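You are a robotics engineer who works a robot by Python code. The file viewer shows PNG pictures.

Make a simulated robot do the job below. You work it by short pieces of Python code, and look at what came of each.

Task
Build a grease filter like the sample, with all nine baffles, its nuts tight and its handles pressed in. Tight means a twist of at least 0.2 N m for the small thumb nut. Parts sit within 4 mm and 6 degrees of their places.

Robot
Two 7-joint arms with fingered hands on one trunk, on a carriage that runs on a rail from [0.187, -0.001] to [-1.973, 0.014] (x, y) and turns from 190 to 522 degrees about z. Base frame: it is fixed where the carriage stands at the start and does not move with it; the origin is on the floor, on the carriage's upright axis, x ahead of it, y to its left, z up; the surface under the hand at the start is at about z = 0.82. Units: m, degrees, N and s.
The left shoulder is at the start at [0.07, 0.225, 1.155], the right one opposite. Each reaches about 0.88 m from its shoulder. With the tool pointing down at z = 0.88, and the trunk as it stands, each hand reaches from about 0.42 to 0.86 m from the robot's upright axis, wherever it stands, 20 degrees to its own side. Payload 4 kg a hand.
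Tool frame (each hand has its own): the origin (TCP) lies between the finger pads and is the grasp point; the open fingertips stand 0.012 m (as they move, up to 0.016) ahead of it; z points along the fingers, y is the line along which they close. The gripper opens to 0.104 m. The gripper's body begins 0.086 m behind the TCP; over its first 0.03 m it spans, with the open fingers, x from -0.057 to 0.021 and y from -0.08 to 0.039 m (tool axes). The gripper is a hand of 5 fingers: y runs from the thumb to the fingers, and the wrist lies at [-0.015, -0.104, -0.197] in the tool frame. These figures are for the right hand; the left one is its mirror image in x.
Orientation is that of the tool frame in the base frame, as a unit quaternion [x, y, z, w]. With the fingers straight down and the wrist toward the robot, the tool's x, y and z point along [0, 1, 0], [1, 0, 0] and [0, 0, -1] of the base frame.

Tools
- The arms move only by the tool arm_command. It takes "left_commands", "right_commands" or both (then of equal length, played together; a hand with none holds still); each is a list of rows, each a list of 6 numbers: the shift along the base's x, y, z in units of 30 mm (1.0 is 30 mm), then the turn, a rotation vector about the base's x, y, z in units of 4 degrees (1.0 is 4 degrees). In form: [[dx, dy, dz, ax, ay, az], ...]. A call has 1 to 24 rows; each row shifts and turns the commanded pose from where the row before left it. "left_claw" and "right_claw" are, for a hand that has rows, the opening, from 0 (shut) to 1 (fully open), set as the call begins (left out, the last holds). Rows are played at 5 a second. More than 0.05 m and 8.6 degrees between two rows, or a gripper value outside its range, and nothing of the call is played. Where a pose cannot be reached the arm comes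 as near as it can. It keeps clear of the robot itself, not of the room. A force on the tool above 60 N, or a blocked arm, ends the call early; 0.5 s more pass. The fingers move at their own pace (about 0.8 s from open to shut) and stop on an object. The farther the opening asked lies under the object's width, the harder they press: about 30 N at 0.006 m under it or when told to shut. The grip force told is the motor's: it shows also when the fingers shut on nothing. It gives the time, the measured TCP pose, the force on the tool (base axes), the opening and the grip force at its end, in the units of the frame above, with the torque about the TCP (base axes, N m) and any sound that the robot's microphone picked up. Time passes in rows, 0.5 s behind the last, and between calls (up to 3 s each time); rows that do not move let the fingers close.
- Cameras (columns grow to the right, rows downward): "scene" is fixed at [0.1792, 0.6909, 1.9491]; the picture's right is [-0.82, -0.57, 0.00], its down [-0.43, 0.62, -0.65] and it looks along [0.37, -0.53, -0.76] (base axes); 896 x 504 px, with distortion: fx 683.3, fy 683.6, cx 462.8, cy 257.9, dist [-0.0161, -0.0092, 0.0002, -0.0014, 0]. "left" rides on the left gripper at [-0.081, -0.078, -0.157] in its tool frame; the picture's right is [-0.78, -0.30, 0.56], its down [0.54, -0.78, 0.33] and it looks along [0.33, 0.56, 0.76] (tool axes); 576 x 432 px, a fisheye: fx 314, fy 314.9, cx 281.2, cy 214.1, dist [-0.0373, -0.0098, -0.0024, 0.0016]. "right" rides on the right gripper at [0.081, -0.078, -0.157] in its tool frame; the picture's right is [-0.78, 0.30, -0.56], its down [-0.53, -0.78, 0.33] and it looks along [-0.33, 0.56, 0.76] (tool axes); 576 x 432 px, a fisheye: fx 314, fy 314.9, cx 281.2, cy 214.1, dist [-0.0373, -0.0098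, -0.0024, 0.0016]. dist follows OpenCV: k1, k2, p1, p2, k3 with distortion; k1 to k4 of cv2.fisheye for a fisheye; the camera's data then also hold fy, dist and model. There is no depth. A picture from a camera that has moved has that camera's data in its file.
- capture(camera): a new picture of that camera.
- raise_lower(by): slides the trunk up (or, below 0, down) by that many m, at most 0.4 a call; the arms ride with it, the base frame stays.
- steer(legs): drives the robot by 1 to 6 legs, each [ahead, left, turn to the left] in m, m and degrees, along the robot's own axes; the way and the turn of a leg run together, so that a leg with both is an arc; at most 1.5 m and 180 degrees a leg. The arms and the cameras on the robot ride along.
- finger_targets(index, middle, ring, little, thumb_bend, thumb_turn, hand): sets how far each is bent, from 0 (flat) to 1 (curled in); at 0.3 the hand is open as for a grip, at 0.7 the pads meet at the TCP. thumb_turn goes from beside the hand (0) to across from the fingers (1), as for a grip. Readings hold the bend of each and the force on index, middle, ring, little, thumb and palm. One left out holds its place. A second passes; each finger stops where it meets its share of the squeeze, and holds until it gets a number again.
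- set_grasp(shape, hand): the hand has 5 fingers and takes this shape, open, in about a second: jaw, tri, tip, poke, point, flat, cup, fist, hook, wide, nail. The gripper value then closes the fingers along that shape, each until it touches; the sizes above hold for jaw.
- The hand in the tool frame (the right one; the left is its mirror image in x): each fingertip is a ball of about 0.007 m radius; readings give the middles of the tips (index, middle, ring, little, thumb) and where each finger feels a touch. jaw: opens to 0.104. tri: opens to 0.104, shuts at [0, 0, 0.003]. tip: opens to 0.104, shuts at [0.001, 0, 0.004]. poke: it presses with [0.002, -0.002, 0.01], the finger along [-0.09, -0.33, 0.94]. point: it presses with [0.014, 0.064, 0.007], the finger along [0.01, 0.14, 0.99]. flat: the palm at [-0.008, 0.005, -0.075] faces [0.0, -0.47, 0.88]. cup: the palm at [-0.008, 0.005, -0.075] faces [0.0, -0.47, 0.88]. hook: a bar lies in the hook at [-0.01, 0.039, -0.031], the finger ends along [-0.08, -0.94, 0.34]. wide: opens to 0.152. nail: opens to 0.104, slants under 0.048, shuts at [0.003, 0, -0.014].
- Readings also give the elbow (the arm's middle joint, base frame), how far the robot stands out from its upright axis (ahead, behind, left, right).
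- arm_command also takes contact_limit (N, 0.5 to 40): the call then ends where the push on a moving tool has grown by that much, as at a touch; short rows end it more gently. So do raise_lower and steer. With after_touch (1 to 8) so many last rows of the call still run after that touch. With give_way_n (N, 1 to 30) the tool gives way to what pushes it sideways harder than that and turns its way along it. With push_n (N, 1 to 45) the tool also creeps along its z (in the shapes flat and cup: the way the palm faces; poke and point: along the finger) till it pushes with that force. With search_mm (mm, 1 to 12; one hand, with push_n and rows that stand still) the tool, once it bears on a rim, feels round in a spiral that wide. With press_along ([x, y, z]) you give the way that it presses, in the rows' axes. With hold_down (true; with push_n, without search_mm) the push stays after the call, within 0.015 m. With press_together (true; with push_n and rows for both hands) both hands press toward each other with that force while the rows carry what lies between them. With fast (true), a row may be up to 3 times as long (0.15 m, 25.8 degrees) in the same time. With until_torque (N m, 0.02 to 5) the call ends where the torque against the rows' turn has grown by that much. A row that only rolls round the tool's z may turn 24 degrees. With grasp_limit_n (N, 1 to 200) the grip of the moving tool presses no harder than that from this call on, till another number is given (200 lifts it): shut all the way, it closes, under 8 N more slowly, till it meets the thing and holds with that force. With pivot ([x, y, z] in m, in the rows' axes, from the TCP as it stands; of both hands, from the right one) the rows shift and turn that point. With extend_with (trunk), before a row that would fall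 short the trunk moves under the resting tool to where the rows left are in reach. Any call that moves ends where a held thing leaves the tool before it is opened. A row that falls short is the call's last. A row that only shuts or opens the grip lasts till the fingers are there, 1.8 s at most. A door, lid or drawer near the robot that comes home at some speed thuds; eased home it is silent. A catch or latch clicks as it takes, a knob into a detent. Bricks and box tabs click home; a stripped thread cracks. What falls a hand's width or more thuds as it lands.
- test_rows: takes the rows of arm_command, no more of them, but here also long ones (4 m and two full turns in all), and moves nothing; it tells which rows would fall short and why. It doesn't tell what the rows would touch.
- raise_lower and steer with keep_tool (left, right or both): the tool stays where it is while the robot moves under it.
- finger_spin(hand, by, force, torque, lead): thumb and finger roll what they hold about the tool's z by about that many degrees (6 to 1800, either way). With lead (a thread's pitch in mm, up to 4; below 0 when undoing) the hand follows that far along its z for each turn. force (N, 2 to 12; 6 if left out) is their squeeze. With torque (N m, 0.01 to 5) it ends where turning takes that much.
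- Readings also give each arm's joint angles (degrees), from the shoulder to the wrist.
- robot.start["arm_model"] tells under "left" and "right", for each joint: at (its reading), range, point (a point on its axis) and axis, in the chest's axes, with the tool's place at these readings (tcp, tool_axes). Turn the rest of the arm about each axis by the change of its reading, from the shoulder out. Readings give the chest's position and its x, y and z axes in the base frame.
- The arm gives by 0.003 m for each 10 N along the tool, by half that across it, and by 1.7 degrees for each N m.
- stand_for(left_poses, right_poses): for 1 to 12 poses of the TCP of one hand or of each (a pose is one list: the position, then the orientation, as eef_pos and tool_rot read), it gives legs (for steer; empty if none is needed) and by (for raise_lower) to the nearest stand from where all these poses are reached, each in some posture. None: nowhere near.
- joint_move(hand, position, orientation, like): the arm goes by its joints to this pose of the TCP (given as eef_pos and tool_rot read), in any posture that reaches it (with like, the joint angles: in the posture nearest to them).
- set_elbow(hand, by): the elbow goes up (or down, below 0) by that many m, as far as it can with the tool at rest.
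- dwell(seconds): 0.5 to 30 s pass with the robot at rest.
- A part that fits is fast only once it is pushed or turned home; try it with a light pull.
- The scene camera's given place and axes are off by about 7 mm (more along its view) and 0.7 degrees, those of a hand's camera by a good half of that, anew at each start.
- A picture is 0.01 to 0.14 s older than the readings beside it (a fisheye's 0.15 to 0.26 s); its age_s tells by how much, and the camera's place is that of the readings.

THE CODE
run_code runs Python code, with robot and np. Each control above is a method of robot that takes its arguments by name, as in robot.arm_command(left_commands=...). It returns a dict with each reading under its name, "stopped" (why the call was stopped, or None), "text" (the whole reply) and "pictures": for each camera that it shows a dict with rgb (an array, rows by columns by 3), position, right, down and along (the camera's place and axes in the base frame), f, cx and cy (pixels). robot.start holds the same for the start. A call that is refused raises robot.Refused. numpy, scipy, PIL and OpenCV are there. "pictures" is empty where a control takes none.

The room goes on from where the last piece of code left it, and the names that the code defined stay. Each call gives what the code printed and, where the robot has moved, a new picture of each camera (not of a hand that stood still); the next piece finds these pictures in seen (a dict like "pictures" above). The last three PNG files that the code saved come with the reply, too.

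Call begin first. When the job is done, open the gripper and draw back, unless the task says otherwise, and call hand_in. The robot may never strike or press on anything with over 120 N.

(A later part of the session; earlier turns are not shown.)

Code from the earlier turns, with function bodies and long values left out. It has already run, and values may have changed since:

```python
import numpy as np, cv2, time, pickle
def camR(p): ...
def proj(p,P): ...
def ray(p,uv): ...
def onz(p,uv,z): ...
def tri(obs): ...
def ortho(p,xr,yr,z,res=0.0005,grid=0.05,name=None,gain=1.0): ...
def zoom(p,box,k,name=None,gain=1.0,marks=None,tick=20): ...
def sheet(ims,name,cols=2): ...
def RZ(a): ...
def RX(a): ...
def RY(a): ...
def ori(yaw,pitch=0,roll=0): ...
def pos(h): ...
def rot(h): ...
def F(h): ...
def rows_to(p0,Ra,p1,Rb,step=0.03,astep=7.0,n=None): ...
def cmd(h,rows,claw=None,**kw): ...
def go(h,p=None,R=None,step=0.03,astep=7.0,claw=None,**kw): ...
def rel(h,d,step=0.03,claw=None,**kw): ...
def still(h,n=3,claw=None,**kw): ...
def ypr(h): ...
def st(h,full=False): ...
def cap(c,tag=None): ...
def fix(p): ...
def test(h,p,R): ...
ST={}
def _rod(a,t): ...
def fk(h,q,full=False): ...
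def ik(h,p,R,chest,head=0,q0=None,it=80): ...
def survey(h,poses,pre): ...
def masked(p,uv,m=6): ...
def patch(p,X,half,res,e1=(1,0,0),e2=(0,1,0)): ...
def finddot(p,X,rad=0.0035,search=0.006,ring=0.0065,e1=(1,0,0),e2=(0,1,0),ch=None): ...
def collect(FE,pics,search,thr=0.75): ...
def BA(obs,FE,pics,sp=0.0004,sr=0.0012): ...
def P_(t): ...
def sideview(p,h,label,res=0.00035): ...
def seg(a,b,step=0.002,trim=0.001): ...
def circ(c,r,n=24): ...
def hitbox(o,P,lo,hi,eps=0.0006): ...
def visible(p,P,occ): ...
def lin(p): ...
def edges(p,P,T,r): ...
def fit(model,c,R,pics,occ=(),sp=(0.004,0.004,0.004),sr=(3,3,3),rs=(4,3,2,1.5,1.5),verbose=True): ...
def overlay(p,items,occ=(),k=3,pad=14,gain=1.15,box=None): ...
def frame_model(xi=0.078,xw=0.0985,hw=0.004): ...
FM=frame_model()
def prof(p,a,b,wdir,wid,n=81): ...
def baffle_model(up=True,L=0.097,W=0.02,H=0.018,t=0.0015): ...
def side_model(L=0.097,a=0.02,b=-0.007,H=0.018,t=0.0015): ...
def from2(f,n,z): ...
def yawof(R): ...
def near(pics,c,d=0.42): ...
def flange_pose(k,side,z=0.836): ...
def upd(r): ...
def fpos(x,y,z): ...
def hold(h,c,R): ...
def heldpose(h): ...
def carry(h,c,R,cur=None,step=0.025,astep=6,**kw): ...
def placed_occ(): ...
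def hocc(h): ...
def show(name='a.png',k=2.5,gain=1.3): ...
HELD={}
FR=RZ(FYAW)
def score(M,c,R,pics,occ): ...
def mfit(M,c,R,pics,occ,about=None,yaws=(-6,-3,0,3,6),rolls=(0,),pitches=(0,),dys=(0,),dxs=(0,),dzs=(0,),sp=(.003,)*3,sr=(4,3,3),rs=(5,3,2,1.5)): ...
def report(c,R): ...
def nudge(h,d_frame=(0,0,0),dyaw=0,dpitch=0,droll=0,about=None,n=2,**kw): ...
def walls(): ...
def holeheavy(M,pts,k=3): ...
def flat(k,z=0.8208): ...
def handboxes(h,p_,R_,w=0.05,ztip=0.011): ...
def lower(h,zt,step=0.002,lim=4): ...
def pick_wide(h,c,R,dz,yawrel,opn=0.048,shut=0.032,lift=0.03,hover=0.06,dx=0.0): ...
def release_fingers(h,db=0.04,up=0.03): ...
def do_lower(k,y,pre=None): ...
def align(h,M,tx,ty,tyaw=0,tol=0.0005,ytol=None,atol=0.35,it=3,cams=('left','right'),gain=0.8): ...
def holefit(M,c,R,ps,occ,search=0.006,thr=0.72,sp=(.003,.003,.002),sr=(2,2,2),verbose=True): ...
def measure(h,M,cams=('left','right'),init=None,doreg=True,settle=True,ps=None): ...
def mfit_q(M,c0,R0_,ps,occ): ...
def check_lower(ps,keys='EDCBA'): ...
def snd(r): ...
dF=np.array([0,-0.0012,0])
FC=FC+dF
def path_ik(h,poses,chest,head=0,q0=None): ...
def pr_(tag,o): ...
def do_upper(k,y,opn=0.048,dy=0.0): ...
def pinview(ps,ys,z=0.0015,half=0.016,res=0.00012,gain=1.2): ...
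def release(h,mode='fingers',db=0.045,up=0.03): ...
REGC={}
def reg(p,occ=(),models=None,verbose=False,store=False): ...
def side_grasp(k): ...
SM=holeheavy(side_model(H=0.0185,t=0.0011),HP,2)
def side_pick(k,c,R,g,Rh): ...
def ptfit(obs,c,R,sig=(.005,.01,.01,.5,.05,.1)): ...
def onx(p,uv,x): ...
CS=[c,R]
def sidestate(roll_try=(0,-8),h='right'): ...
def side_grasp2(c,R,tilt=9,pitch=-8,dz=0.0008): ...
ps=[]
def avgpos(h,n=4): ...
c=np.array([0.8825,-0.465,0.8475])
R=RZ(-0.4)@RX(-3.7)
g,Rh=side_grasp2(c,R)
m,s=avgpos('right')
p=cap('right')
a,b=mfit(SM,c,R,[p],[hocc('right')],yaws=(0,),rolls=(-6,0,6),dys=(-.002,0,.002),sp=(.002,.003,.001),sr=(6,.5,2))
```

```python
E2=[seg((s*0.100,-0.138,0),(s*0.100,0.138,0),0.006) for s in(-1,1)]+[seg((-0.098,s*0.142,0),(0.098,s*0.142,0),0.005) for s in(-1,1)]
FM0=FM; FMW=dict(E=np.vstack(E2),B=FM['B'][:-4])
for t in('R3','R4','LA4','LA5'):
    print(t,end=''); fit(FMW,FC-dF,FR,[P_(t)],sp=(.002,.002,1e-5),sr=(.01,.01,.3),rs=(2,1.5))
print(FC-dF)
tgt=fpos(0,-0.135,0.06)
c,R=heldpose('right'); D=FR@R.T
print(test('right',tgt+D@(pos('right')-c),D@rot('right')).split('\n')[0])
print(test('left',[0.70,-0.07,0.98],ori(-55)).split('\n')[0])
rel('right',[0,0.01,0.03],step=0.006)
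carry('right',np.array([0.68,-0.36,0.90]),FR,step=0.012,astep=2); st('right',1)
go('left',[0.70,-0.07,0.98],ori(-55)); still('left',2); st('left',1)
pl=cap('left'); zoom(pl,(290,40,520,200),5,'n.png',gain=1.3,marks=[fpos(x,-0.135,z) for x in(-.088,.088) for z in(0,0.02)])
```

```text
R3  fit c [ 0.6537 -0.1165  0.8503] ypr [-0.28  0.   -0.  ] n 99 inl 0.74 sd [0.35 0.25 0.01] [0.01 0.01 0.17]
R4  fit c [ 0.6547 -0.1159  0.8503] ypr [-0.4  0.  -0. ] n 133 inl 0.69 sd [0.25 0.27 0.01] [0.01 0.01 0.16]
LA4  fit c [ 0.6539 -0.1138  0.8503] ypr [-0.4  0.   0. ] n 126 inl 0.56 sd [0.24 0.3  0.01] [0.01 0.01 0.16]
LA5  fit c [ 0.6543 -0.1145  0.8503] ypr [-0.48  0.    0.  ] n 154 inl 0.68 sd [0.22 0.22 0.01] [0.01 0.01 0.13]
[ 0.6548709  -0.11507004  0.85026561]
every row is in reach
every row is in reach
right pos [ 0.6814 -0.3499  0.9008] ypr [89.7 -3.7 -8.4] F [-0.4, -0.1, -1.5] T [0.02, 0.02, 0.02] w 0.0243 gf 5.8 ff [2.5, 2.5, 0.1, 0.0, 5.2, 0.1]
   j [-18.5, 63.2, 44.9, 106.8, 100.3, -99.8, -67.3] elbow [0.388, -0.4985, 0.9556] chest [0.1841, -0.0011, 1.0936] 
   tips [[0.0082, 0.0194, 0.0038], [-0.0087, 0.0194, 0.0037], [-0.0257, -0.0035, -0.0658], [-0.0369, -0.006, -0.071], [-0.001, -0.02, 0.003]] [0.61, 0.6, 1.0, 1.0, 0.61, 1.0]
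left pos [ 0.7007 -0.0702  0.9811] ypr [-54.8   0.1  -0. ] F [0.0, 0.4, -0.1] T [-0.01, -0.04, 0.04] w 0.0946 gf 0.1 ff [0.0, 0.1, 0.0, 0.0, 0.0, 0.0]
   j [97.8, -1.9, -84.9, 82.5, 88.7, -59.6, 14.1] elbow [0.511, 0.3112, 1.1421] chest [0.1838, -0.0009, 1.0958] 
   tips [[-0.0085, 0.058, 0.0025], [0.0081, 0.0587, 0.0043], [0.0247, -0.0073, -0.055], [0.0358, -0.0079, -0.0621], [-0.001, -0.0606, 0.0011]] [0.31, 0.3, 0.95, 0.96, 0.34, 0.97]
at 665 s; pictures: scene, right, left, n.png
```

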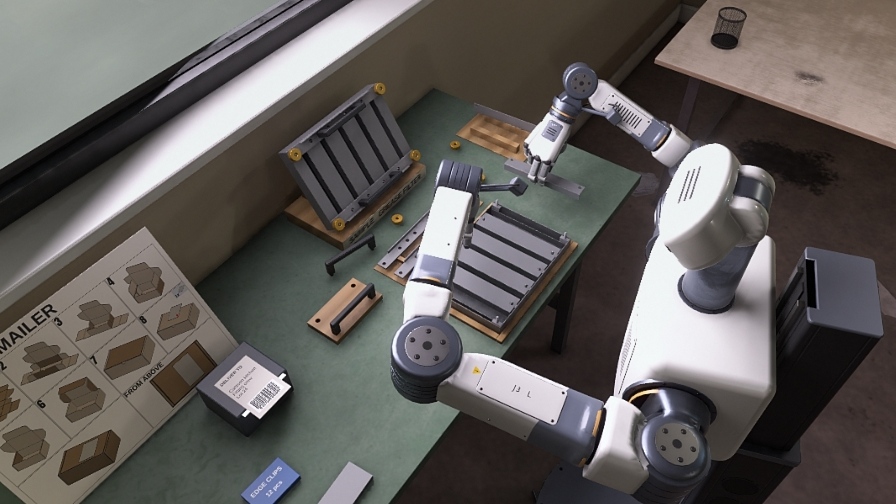

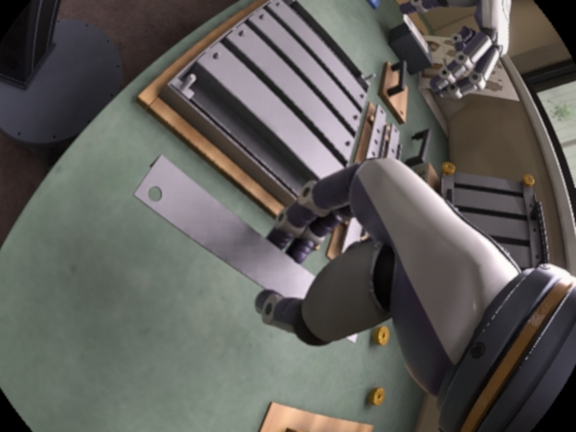

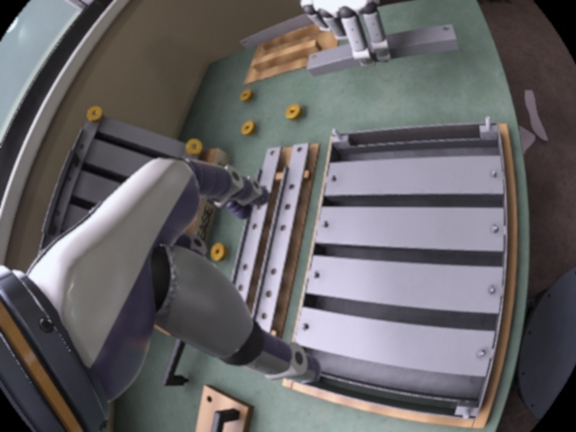

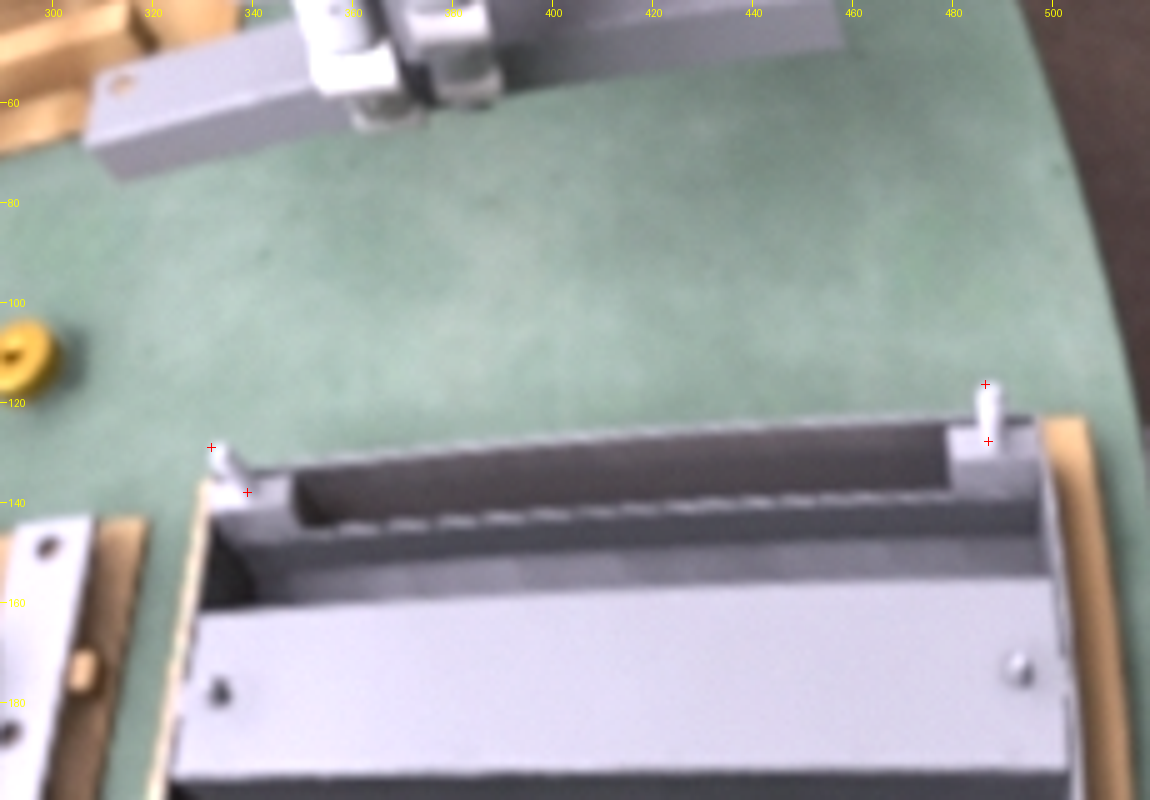

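```python
STUDS=[(x,y) for x in(-.088,.088) for y in(-.135,.135)]
def studmodel(p,z0=0.002,z1=0.0155,r=0.0026,base=True,studs=None):
    o=FR.T@(p['position']-FC); E=[FM['E']] if base else []
    for x,y in (studs or STUDS):
        v=np.array([x,y])-o[:2]; v/=np.linalg.norm(v); n=np.array([-v[1],v[0]])
        for s in(-1,1): q=np.array([x,y])+s*r*n; E.append(seg((*q,z0),(*q,z1),0.0008,0.0))
    B=[b for b in FM['B'] if b[1][2]<0.001]
    return dict(E=np.vstack(E),B=B)
_reg=reg
def reg(p,occ=(),models=None,verbose=False,store=False): return _reg(p,occ,models or studmodel(p,**SMO),verbose,store)
SMO={}
REGC.clear(); q=reg(pl,[hocc('left'),hocc('right')]+placed_occ(),verbose=True,store=True)
y=-0.135
carry('right',fpos(0,y,0.055),FR,step=0.012,astep=2)
carry('right',fpos(0,y,0.028),FR,step=0.006,contact_limit=3)
ok=align('right',SM,0,y,tol=0.0006,ytol=0.0006,atol=0.45,it=5); show('n2.png',k=3); print(ok); st('right')
```

```text
reg left [-0.8  0.2 -0.3] n172
  STOP: stopped in row 5 (right hand): the held thing left the tool; the commanded pose is now the measured one
  reg left [-0.8  0.2 -0.3] cached
  reg right [-2.1  0.8  0.2] n102
  fit c [ 0.6532 -0.2514  0.8758] ypr [ 0.07 -0.27 -6.53] n 526 inl 0.28 sd [0.14 0.25 0.37] [1.64 0.31 0.21]
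  in frame (mm) x -0.8 y -135.2 z 25.5 yaw,pitch,roll [ 0.47 -0.27 -6.53]
  reg left [-0.8  0.2 -0.3] cached
  reg right [-0.3  0.1 -0.5] n103
  fit c [ 0.6518 -0.2531  0.8742] ypr [-0.66  0.01  1.42] n 539 inl 0.28 sd [0.13 0.24 0.38] [1.03 0.3  0.2 ]
  in frame (mm) x -2.1 y -136.8 z 24.0 yaw,pitch,roll [-0.26  0.01  1.42]
  reg left [-0.8  0.2 -0.3] cached
  reg right [-0.1  0.8  0.2] n101
  fit c [ 0.6513 -0.2528  0.8745] ypr [-0.54 -0.26  1.56] n 536 inl 0.28 sd [0.13 0.24 0.39] [1.05 0.3  0.21]
  in frame (mm) x -2.6 y -136.5 z 24.3 yaw,pitch,roll [-0.14 -0.26  1.56]
  reg left [-0.8  0.2 -0.3] cached
  reg right [-2.3  1.6  1. ] n103
  fit c [ 0.6533 -0.2538  0.8727] ypr [ 0.08 -0.3  -7.74] n 495 inl 0.36 sd [0.11 0.23 0.39] [0.89 0.29 0.17]
  in frame (mm) x -0.6 y -137.5 z 22.4 yaw,pitch,roll [ 0.48 -0.3  -7.74]
  reg left [-0.8  0.2 -0.3] cached
  reg right [-1.   1.1  0.3] n105
  fit c [ 0.653  -0.252   0.8693] ypr [-3.21  0.53 -6.25] n 478 inl 0.29 sd [0.16 0.39 0.6 ] [1.5  0.38 0.28]
  in frame (mm) x -0.9 y -135.7 z 19.0 yaw,pitch,roll [-2.8   0.53 -6.25]
False
right pos [ 0.6602 -0.2408  0.8799] ypr [89.  10.7 -8.9] F [-0.4, -0.4, 0.1] T [-0.02, 0.01, -0.01] w 0.0194 gf 0.0 ff [0.1, 0.0, 0.1, 0.0, 0.0, 0.1]
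at 687 s; pictures: scene, right, n2.png
```

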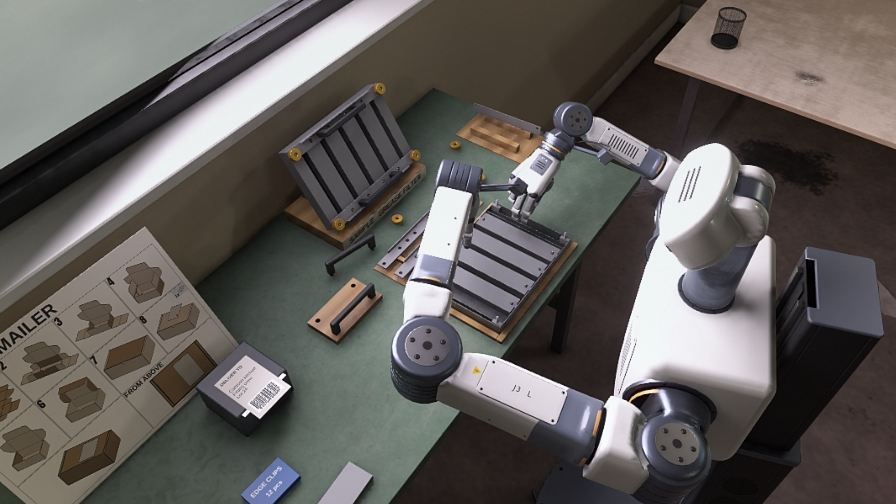

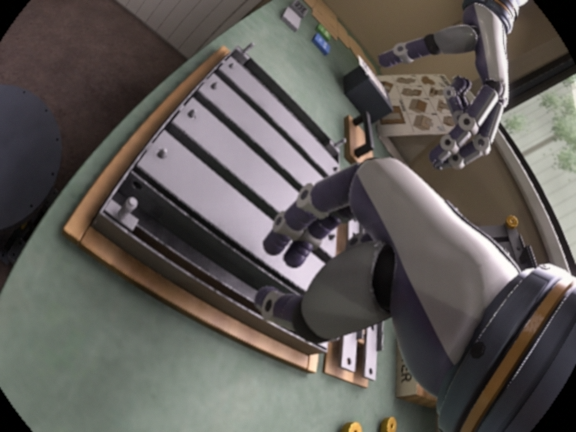

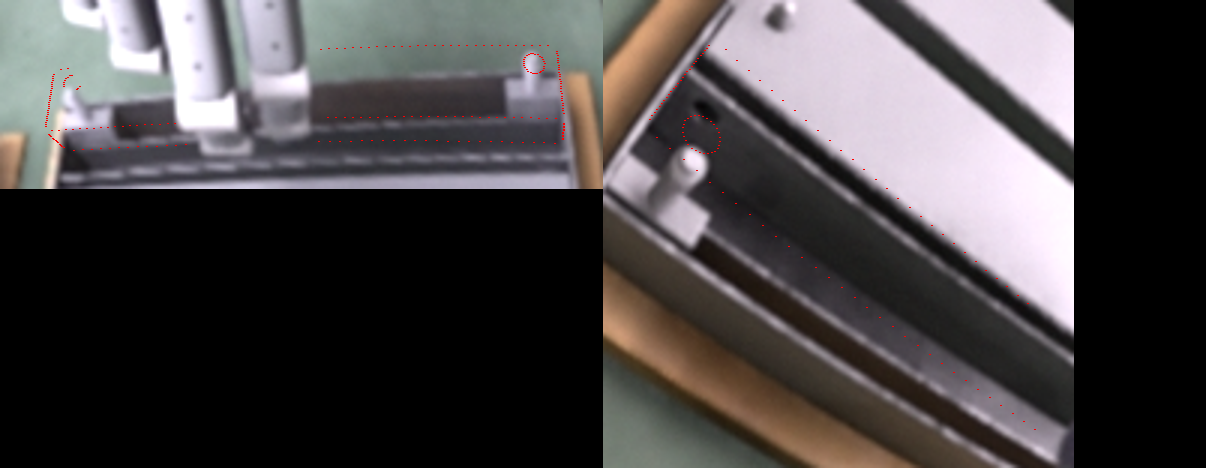

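```python
rel('right',[0,0,0.05],step=0.01); go('right',[0.70,-0.34,0.95],ori(60),claw=1.0,grasp_limit_n=200); still('right',2); p1=cap('right')
go('right',[0.70,-0.30,0.94],ori(10)); still('right',2); p2=cap('right'); pl=cap('left')
occ=[hocc('left')]+placed_occ()
qs=[reg(p,occ,verbose=True) for p in(p1,p2,pl)]
R=FR@RX(-90); c=fpos(0,-0.105,-0.0265)-R@np.array([0,0.02,0])
c,R=mfit(SM,c,R,qs,occ+[(FC,FR,FM['B'])],yaws=(0,),dys=(-.003,0,.003),rolls=(-8,0,8),sp=(.001,.003,.002),sr=(6,1,2)); report(c,R); C1=[c,R]
print([ (nm,np.round(FR.T@(c+R@np.array(q)-FC)*1e3,1)) for nm,q in(('edge',(0,-0.007,0)),('bend',(0,0.02,0)),('tip',(0,0.02,-0.0185)))])
sheet([overlay(q,[(SM,c,R)],occ=occ,k=3,gain=1.7) for q in qs[:2]],'o.png',2)
A=survey('right',[([0.80,-0.54,0.94],(0,25,0)),([0.86,-0.44,0.96],(-30,10,0))],'RE')
sheet([zoom(q,(40,120,300,400),3,gain=1.2) for q in A],'o2.png',2)
```

```text
reg right [-0.8  0.7  1.1] n194
  reg right [-0.1 -0.5 -0.6] n166
  reg left [-0.8  0.2 -0.3] cached
  fit c [ 0.6542 -0.217   0.8442] ypr [ -0.59  -0.41 -89.57] n 199 inl 0.92 sd [0.99 0.19 0.35] [1.07 0.38 0.2 ]
  in frame (mm) x 0.1 y -100.8 z -6.1 yaw,pitch,roll [ -0.19  -0.41 -89.57]
[('edge', array([  -0. , -100.8,    0.9])), ('bend', array([   0.2, -100.6,  -26.1])), ('tip', array([ 1.000e-01, -1.191e+02, -2.620e+01]))]
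RE0 [ 0.8015 -0.5393  0.9403] [ 0.  25.2  0. ]
RE1 [ 0.8606 -0.4385  0.9606] [-29.9   9.8   0.2]
at 703 s; pictures: scene, right, o.png, o2.png
```

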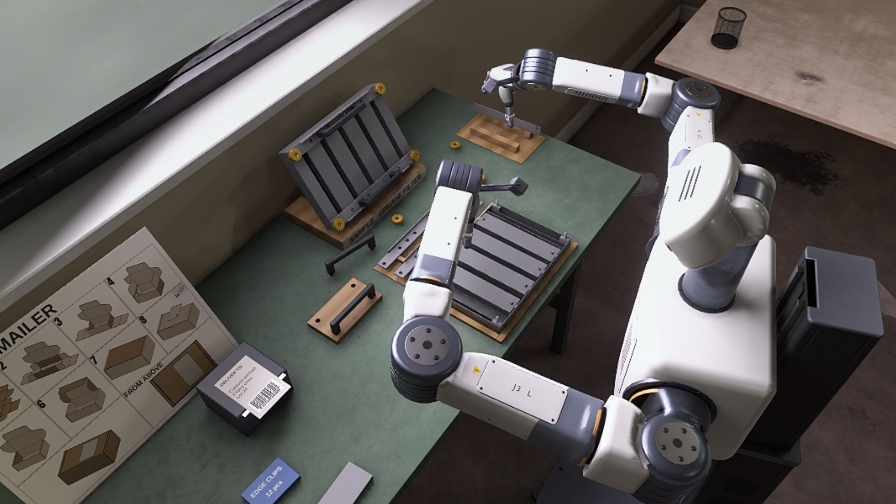

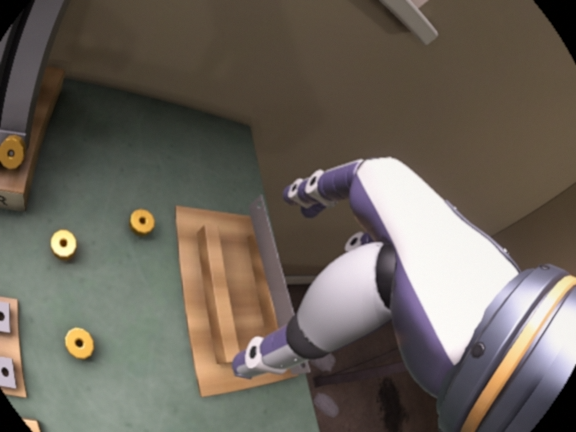

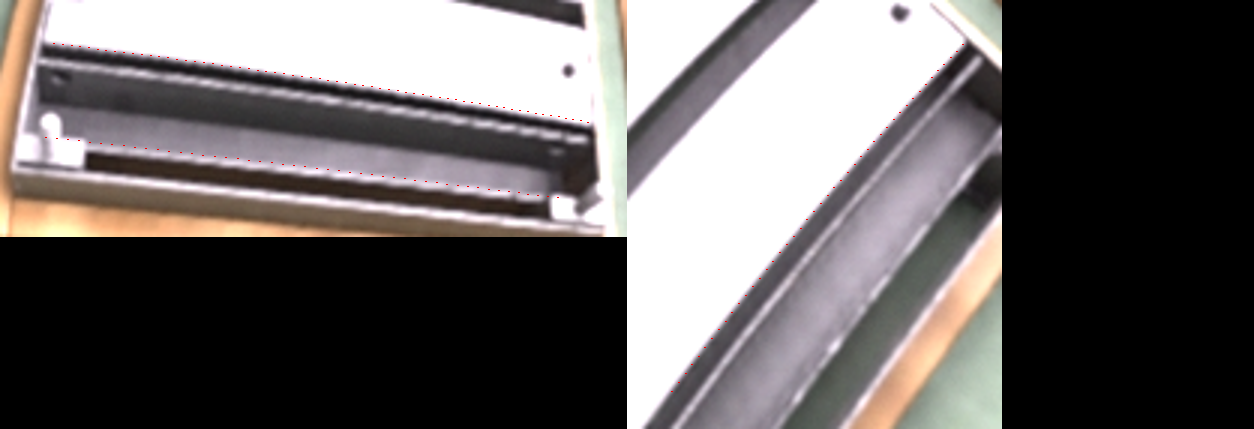

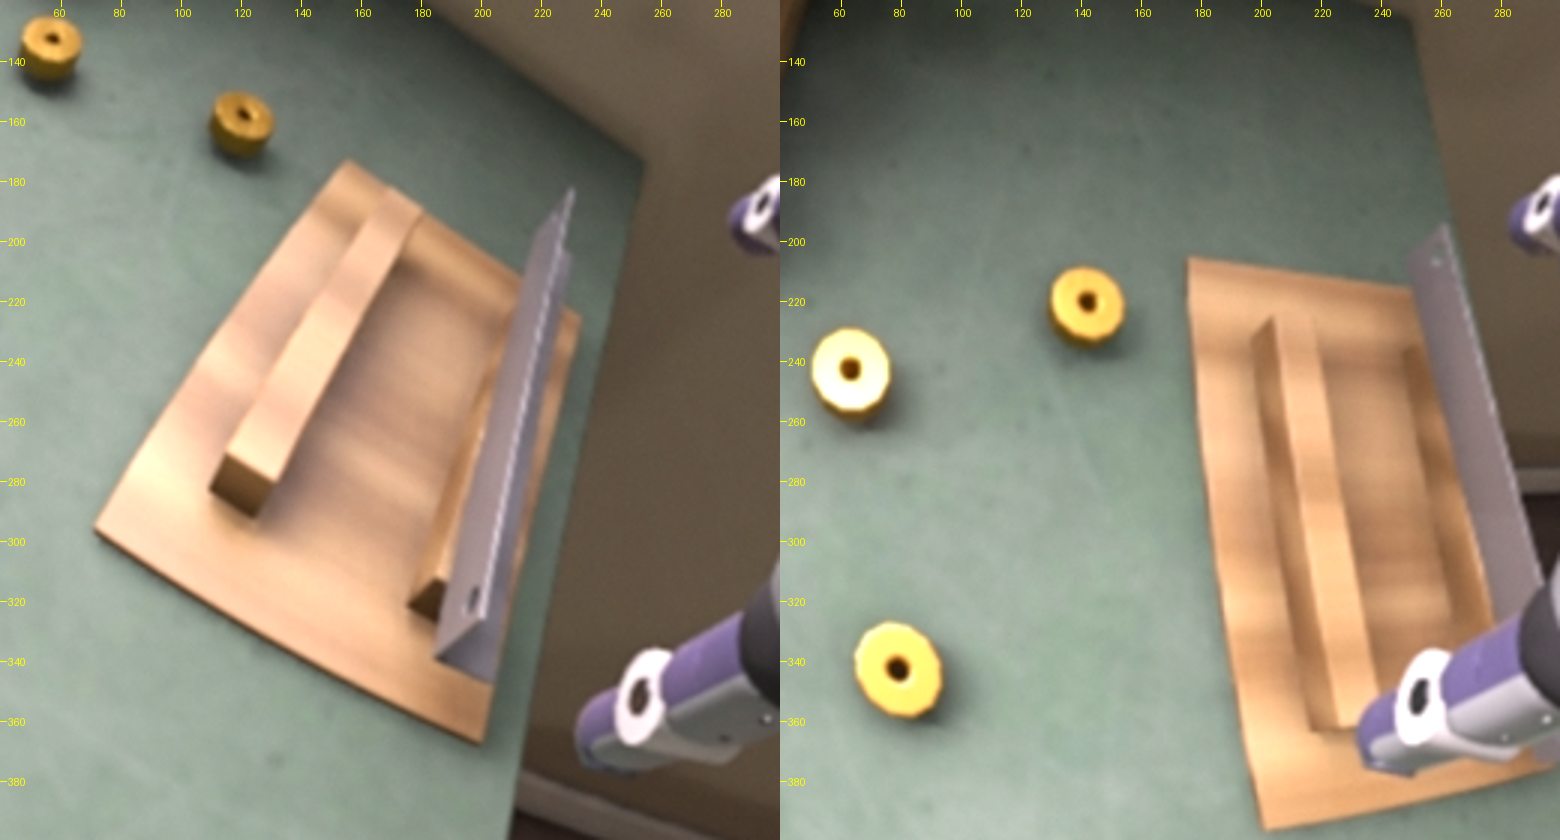

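```python
a,b=A
U=lambda X,Y,o=0:((X-o)/3+40-.5,Y/3+120-.5)
for nm,u,v in(('board far +y',U(347,159),U(1187,257,780)),('board near +y',U(94,527),U(1264,829,780)),('rib1 top near +y',U(227,453),U(1339,728,780)),('rib1 top far +y',U(389,187),U(1275,317,780)),('rib1 top far -y',U(423,208),U(1312,319,780)),('rib1 base near +y',U(209,490),U(1311,729,780)),('nutA',U(52,38),U(850,369,780)),('nutB',U(243,114),U(1087,301,780))):
    X,e=tri([(a,u),(b,v)]); print(nm,np.round(X,4),e)
R=FR@RX(-90); c=fpos(0,-0.1075,-0.0265)-R@np.array([0,0.02,0])
c,R=fit(SM,c,R,qs,occ=occ+[(FC,FR,FM['B'])],sp=(.001,.002,.001),sr=(4,1,2),rs=(2,1.5,1.5)); report(c,R); C1=[c,R]
print([ (nm,np.round(FR.T@(c+R@np.array(q)-FC)*1e3,1)) for nm,q in(('edge',(0,-0.007,0)),('bend',(0,0.02,0)),('tip',(0,0.02,-0.0185)))])
sheet([ortho(q,(0.55,0.76),(-0.275,-0.19),FC[2]+0.0005,0.0003,0.02,gain=1.3) for q in qs],'o3.png',3)
```

```text
board far +y [ 0.9824 -0.4326  0.8239] [array([-0.3,  0.1]), array([ 0.3, -0.2])]
board near +y [ 0.7828 -0.4317  0.8228] [array([ 0., -0.]), array([-0.,  0.])]
rib1 top near +y [ 0.8125 -0.4542  0.8447] [array([-0.4,  0.1]), array([ 0.3, -0.3])]
rib1 top far +y [ 0.9493 -0.4542  0.8474] [array([-0.5,  0.1]), array([ 0.4, -0.3])]
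rib1 top far -y [ 0.9504 -0.469   0.8472] [array([-0.7,  0.2]), array([ 0.6, -0.4])]
rib1 base near +y [ 0.8133 -0.4547  0.824 ] [array([ 0.1, -0. ]), array([-0.1,  0.1])]
nutA [ 0.9221 -0.3114  0.8342] [array([ 0., -0.]), array([-0.,  0.])]
nutB [ 0.9539 -0.3903  0.834 ] [array([ 0.2, -0. ]), array([-0.2,  0.1])]
  fit c [ 0.6547 -0.2238  0.8441] ypr [-3.000e-02 -1.200e-01 -9.447e+01] n 432 inl 0.45 sd [0.51 0.11 0.3 ] [0.59 0.27 0.11]
  in frame (mm) x 0.6 y -107.6 z -6.1 yaw,pitch,roll [  0.37  -0.12 -94.47]
[('edge', array([   0.6, -107. ,    0.8])), ('bend', array([   0.6, -109.1,  -26.1])), ('tip', array([   0.8, -127.6,  -24.6]))]
at 703 s; pictures: o3.png
```

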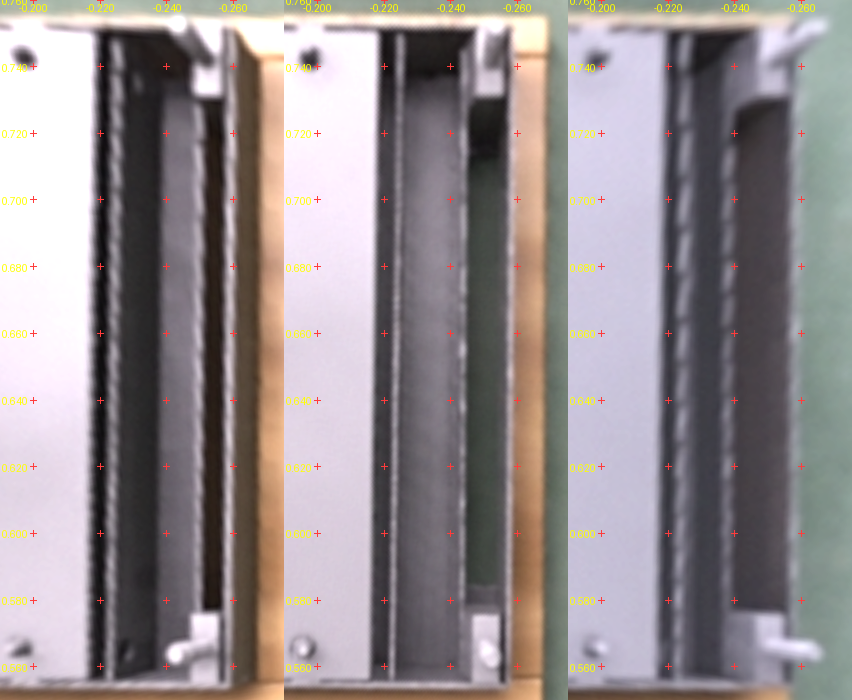

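```python
go('left',[0.62,0.25,1.03],ori(-40))
R=RZ(3.5)@RX(-90); c=np.array([0.884,-0.518,0.8465])-R@np.array([0,0.02,0])
c,R=mfit(SM,c,R,A+ps[-3:],[],yaws=(-1,1),dys=(-.002,0,.002),sp=(.002,.003,.001),sr=(1,.3,2)); CS[:]=[c,R]
print([ (nm,np.round((c+R@np.array(q)),4)) for nm,q in(('edge',(0,-0.007,0)),('bend',(0,0.02,0)),('tip',(0,0.02,-0.0185)))])
e=c+R@np.array([0,-0.007,-0.0005]); yw=yawof(R)
for tilt in(12,16):
    Rh=RZ(yw)@RY(-tilt)@ori(90); g=e+[0,0,-0.007]-Rh@np.array([0,0,0.0035])
    print(tilt,test('right',g+[0,0,0.05],Rh).split('\n')[0][:150],'|',test('right',g,Rh).split('\n')[0][:150])
st('right',1)
```

```text
fit c [ 0.8843 -0.5195  0.8669] ypr [  3.    -0.48 -87.93] n 1536 inl 0.51 sd [0.1  0.08 0.23] [0.3  0.14 0.05]
[('edge', array([ 0.8842, -0.5198,  0.8739])), ('bend', array([ 0.8844, -0.5188,  0.847 ])), ('tip', array([ 0.8854, -0.5373,  0.8463]))]
12 right hand would fall short: row 11, 12 (row 11: the arm is stretched; short by 0.005 m and 4.0 degrees; no clear posture reaches the last pose from h | right hand would fall short: row 11, 12 (row 11: the arm is stretched; short by 0.006 m and 4.0 degrees; no clear posture reaches the last pose from h
16 right hand would fall short: row 12 (row 12: the arm is stretched; short by 0.009 m and 10.0 degrees; no clear posture reaches the last pose from here | right hand would fall short: row 12 (row 12: the arm is stretched; short by 0.011 m and 10.0 degrees; no clear posture reaches the last pose from here
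right pos [ 0.8605 -0.4383  0.9608] ypr [-29.9   9.8   0.2] F [-0.4, 0.0, -1.1] T [-0.03, 0.0, -0.01] w 0.098 gf 0.0 ff [0.1, 0.1, 0.0, 0.1, 0.0, 0.1]
   j [-3.1, 87.8, 12.7, 99.6, 49.9, -74.1, 59.4] elbow [0.4471, -0.5097, 1.0835] chest [0.1847, -0.0008, 1.0915] 
   tips [[0.0089, 0.0583, 0.0031], [-0.0085, 0.0586, 0.0046], [-0.0244, -0.0069, -0.0548], [-0.0362, -0.0088, -0.0621], [0.0001, -0.0591, 0.0025]] [0.3, 0.3, 0.95, 0.96, 0.34, 0.97]
at 710 s; pictures: scene, left
```

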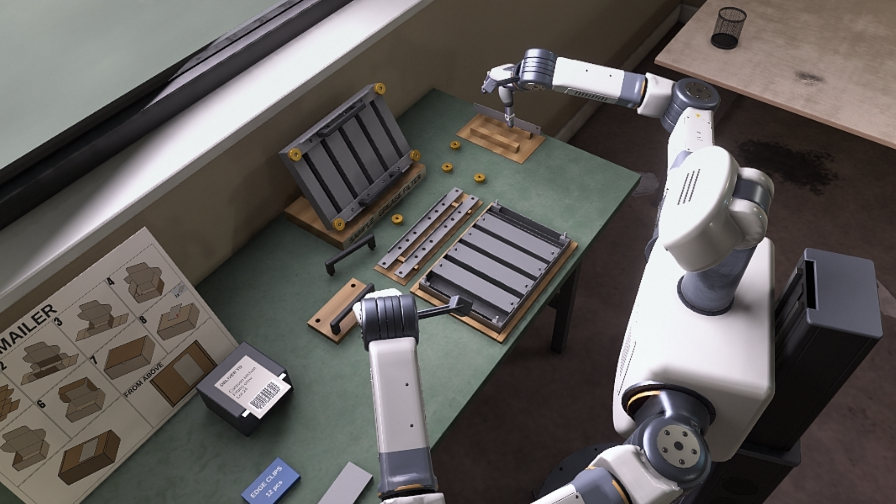

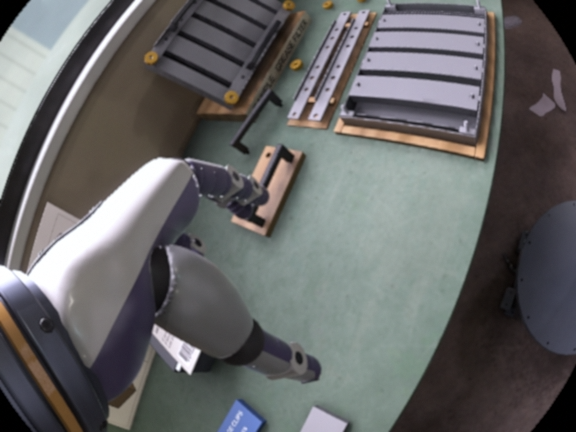

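```python
Rh=RZ(yw)@ori(-90); g=e+[0,0,-0.0075]-Rh@np.array([0,0,0.0035])
print(test('right',g+[0,0,0.05],Rh).split('\n')[0][:150],'|',test('right',g,Rh).split('\n')[0][:150])
go('right',g+[0,0,0.07],Rh,claw=0.020/0.104); go('right',g+[0,0,0.022],Rh,step=0.01); still('right',1); st('right',1)
p=cap('right'); a,b=mfit(SM,c,R,[p],[hocc('right')],yaws=(0,),dys=(-.002,0,.002),sp=(.002,.003,.0005),sr=(.3,.3,1.5)); print(np.round(a+b@np.array([0,-0.007,-0.0005]),4),np.round(e,4))
```

```text
every row is in reach | every row is in reach
right pos [ 0.8832 -0.5208  0.8915] ypr [-86.9   0.3  -0. ] F [0.3, 0.1, 0.6] T [-0.03, -0.02, 0.01] w 0.0204 gf 0.1 ff [0.0, 0.1, 0.0, 0.1, 0.1, 0.1]
   j [-53.1, 120.4, 22.6, 62.2, 84.6, -75.0, 102.8] elbow [0.5548, -0.4219, 1.1857] chest [0.1848, -0.0008, 1.0915] 
   tips [[0.0086, 0.0164, 0.0042], [-0.008, 0.0176, 0.0046], [-0.0246, -0.0071, -0.056], [-0.0369, -0.0077, -0.0623], [-0.0005, -0.0187, 0.0028]] [0.62, 0.62, 0.95, 0.96, 0.62, 1.0]
  fit c [ 0.8842 -0.5193  0.8668] ypr [  3.14  -0.39 -88.1 ] n 175 inl 0.51 sd [0.25 0.37 0.5 ] [0.28 0.3  0.28]
[ 0.8842 -0.52    0.8738] [ 0.8842 -0.5203  0.8739]
at 716 s; pictures: scene, right
```

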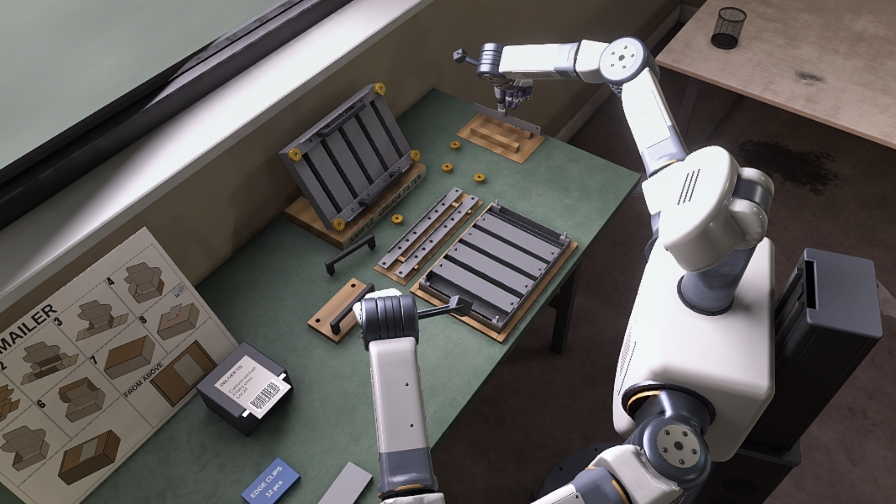

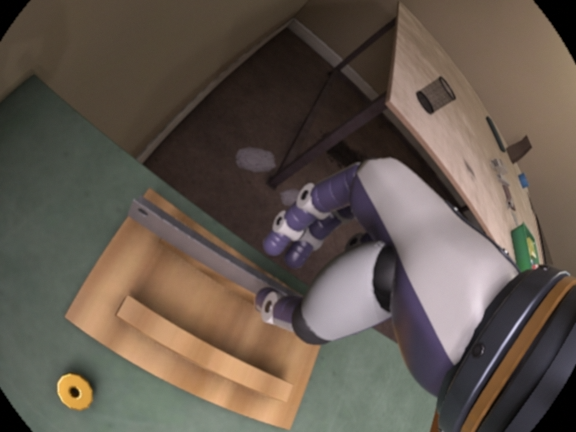

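```python
r=go('right',g+[0,0.0005,0],Rh,step=0.003,contact_limit=3); st('right'); print(np.round(pos('right')-g,4))
if not r['stopped']:
    still('right',10,claw=0,grasp_limit_n=6); st('right',1); print(ST.get('right_touch'))
    f=ST['right_finger forces']
    if f[4]>2 and f[0]+f[1]>2:
        HELD['right']=(Rh.T@(c-g),Rh.T@R)
        rows=[[0,0.0015/0.03,0.003/0.03,0,0,0]]*3+[[0,0.013/0.03,0,0,0,-3.0/6/4]]*6+[[0]*6]
        r=cmd('right',rows); st('right',1); print(ST.get('right_touch'))
        p=cap('right'); c,R=heldpose('right')
        a,b=mfit(SM,c,R,[p],[hocc('right')],about=pos('right')+[0,0,-0.004],yaws=(-8,-4,0,4,8),rolls=(-8,0),sp=(.002,.002,.002),sr=(6,3,4))
        overlay(p,[(SM,a,b)],k=3,gain=1.5).save('p.png')
```

```text
right pos [ 0.885  -0.5209  0.871 ] ypr [-86.9  -0.   -0.2] F [0.0, -0.2, 0.1] T [-0.01, 0.01, 0.02] w 0.0204 gf 0.1 ff [0.0, 0.1, 0.1, 0.0, 0.0, 0.0]
[ 0.0008 -0.0006  0.0011]
right pos [ 0.8847 -0.521   0.8712] ypr [-86.9  -0.   -0.2] F [0.3, -0.2, -0.3] T [0.0, 0.01, -0.02] w 0.0002 gf 5.7 ff [4.0, 2.3, 0.0, 0.1, 6.4, 0.1]
   j [-56.9, 120.9, 23.4, 60.7, 85.8, -72.9, 103.3] elbow [0.5658, -0.417, 1.177] chest [0.1848, -0.0008, 1.0915] 
   tips [[0.0087, 0.0027, 0.0039], [-0.0092, 0.0033, 0.0043], [-0.026, -0.0033, -0.0659], [-0.0372, -0.0049, -0.0698], [-0.0001, -0.0093, 0.003]] [0.69, 0.71, 1.0, 1.0, 0.7, 1.0]
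[[0.009, -0.0012, 0.0047], [-0.0092, -0.0009, 0.003], None, None, [0.0009, -0.0028, 0.0029]]
right pos [ 0.8863 -0.4381  0.8777] ypr [-89.7  -0.   -0.2] F [-0.1, -0.2, -0.1] T [0.03, -0.03, 0.01] w 0.0002 gf 6.4 ff [3.7, 2.9, 0.0, 0.1, 6.5, 0.0]
   j [-56.1, 126.7, 24.8, 68.6, 87.9, -79.3, 115.3] elbow [0.5788, -0.3902, 1.1956] chest [0.1848, -0.001, 1.0915] 
   tips [[0.0085, 0.0017, 0.0036], [-0.0092, 0.0033, 0.0043], [-0.026, -0.0033, -0.0659], [-0.0368, -0.0047, -0.0706], [-0.0001, -0.0093, 0.003]] [0.7, 0.71, 1.0, 1.0, 0.69, 1.0]
[[0.0091, -0.003, 0.0034], [-0.0087, -0.0006, 0.0027], None, None, [0.0016, -0.0028, 0.0031]]
  fit c [ 0.8842 -0.4369  0.8743] ypr [  3.17   0.83 -92.25] n 167 inl 0.30 sd [0.43 0.98 1.82] [2.25 2.39 1.15]
at 726 s; pictures: scene, right, p.png
```

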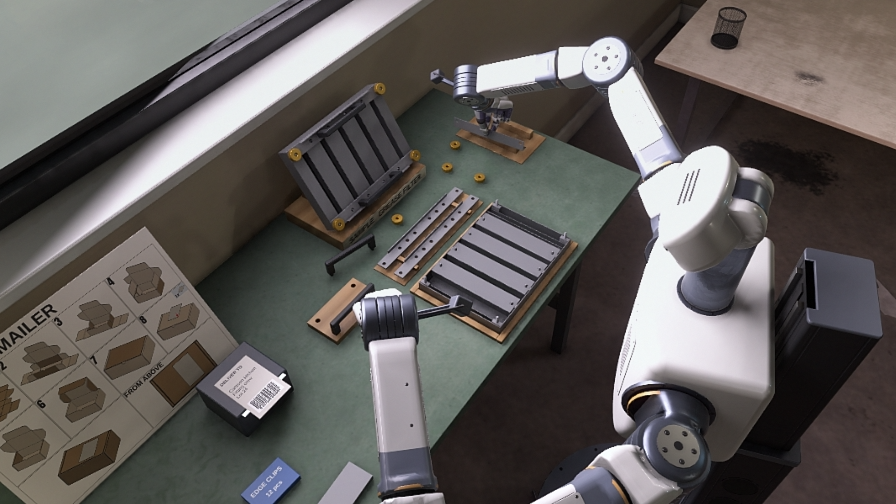

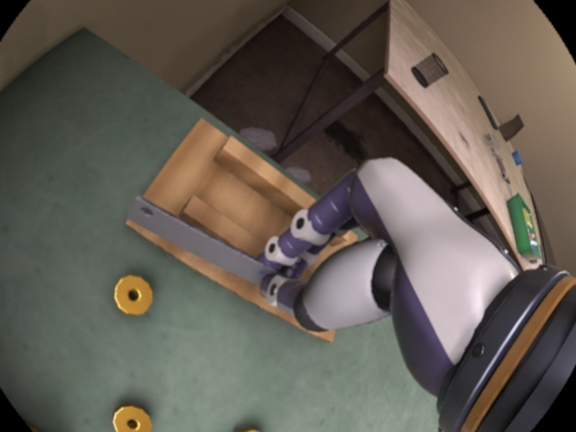

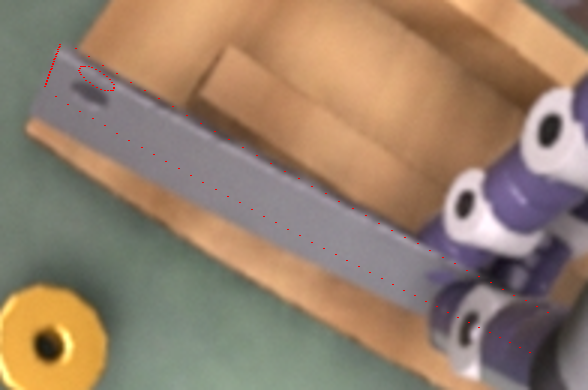

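```python
p=cap('right'); q=cap('scene'); c,R=heldpose('right')
a,b=mfit(SM,c,R,[p,q],[hocc('right')],about=pos('right')+[0,0.002,-0.004],yaws=(0,3,6),rolls=(0,8,16),dys=(0,0.002),sp=(.002,.002,.002),sr=(6,3,4))
for x in(-0.09,0,0.09): print([ (nm,np.round((a+b@np.array(k)),4)) for nm,k in(('edge',(x,-0.007,0)),('bend',(x,0.02,0)),('tip',(x,0.02,-0.0185)))])
sheet([overlay(p,[(SM,a,b)],k=3,gain=1.5),overlay(q,[(SM,a,b)],k=7,gain=1.5)],'p2.png',2)
```

```text
fit c [ 0.884  -0.4368  0.875 ] ypr [  4.93   0.61 -82.44] n 406 inl 0.42 sd [0.23 0.58 1.02] [0.65 0.92 0.48]
[('edge', array([ 0.7944, -0.4454,  0.8828])), ('bend', array([ 0.7939, -0.4419,  0.8561])), ('tip', array([ 0.7954, -0.4602,  0.8537]))]
[('edge', array([ 0.8841, -0.4377,  0.8819])), ('bend', array([ 0.8835, -0.4342,  0.8551])), ('tip', array([ 0.8851, -0.4525,  0.8527]))]
[('edge', array([ 0.9738, -0.43  ,  0.8809])), ('bend', array([ 0.9732, -0.4265,  0.8542])), ('tip', array([ 0.9747, -0.4447,  0.8517]))]
at 728 s; pictures: p2.png
```

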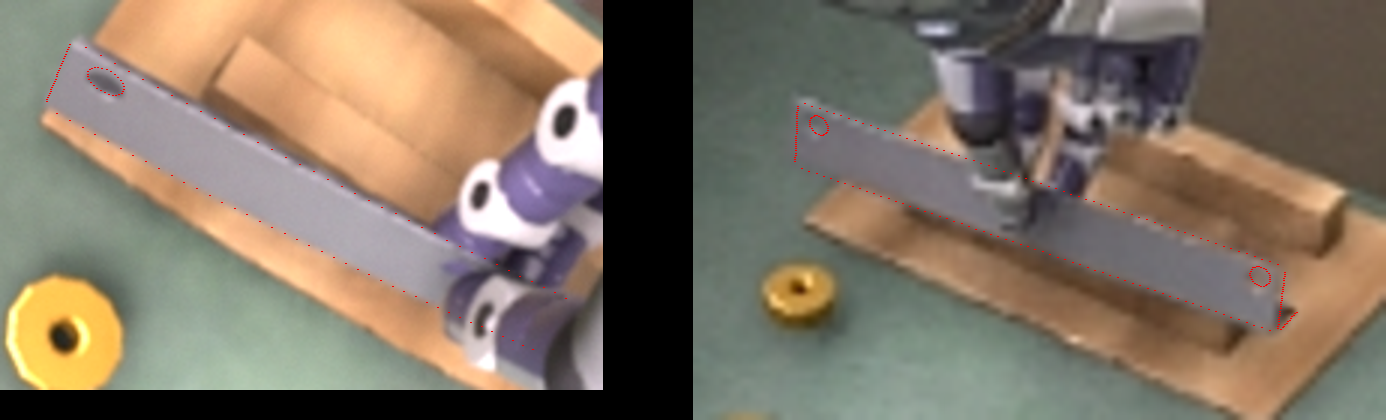

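```python
def stand_measure(h='right',yaws=(-4,-2,0,2,4)):
    p=cap(h); q=cap('scene'); c,R=heldpose(h)
    a,b=mfit(SM,c,R,[p,q],[hocc(h)],about=pos(h)+[0,0.002,-0.004],yaws=yaws,rolls=(-4,4),sp=(.002,.002,.002),sr=(6,3,4)); hold(h,a,b)
    for x in(-0.07,0.07): print('   ',[ (nm,np.round((a+b@np.array(k)),4)) for nm,k in(('edge',(x,-0.007,0)),('bend',(x,0.02,0)),('tip',(x,0.02,-0.0185)))])
    return a,b,p,q
hold('right',a,b)
tip=a+b@np.array([0,0.02,-0.0185])
nudge('right',(0,0.0035,0),dyaw=-5.2,about=tip,n=4); still('right',1)
a,b,p,q=stand_measure()
tips=[(a+b@np.array([x,0.02,-0.0185]))[1] for x in(-0.07,0.07)]
if min(tips)>-0.4525:
    r=rel('right',[0,0,-0.014],step=0.002,contact_limit=2.5); st('right'); a,b,p,q=stand_measure()
sheet([overlay(p,[(SM,a,b)],k=3,gain=1.5),overlay(q,[(SM,a,b)],k=7,gain=1.5)],'p3.png',2)
```

```text
fit c [ 0.8867 -0.4331  0.8746] ypr [  0.22   0.15 -83.23] n 372 inl 0.68 sd [0.2  0.55 1.07] [0.68 0.88 0.44]
    [('edge', array([ 0.8167, -0.4342,  0.8818])), ('bend', array([ 0.8166, -0.431 ,  0.855 ])), ('tip', array([ 0.8167, -0.4494,  0.8528]))]
    [('edge', array([ 0.9567, -0.4337,  0.8814])), ('bend', array([ 0.9566, -0.4305,  0.8546])), ('tip', array([ 0.9567, -0.4489,  0.8524]))]
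right pos [ 0.8862 -0.434   0.865 ] ypr [-95.2   0.   -0.2] F [-0.5, 0.0, -1.2] T [0.0, -0.04, 0.01] w 0.0002 gf 6.1 ff [3.7, 3.0, 0.1, 0.0, 6.7, 0.1]
  fit c [ 0.8863 -0.4331  0.8605] ypr [ -2.19   0.84 -82.25] n 368 inl 0.65 sd [0.17 0.66 1.28] [0.84 0.95 0.48]
    [('edge', array([ 0.8164, -0.4314,  0.8684])), ('bend', array([ 0.8161, -0.4277,  0.8417])), ('tip', array([ 0.8154, -0.4461,  0.8392]))]
    [('edge', array([ 0.9563, -0.4367,  0.8664])), ('bend', array([ 0.956 , -0.4331,  0.8396])), ('tip', array([ 0.9553, -0.4514,  0.8371]))]
at 735 s; pictures: scene, right, p3.png
```

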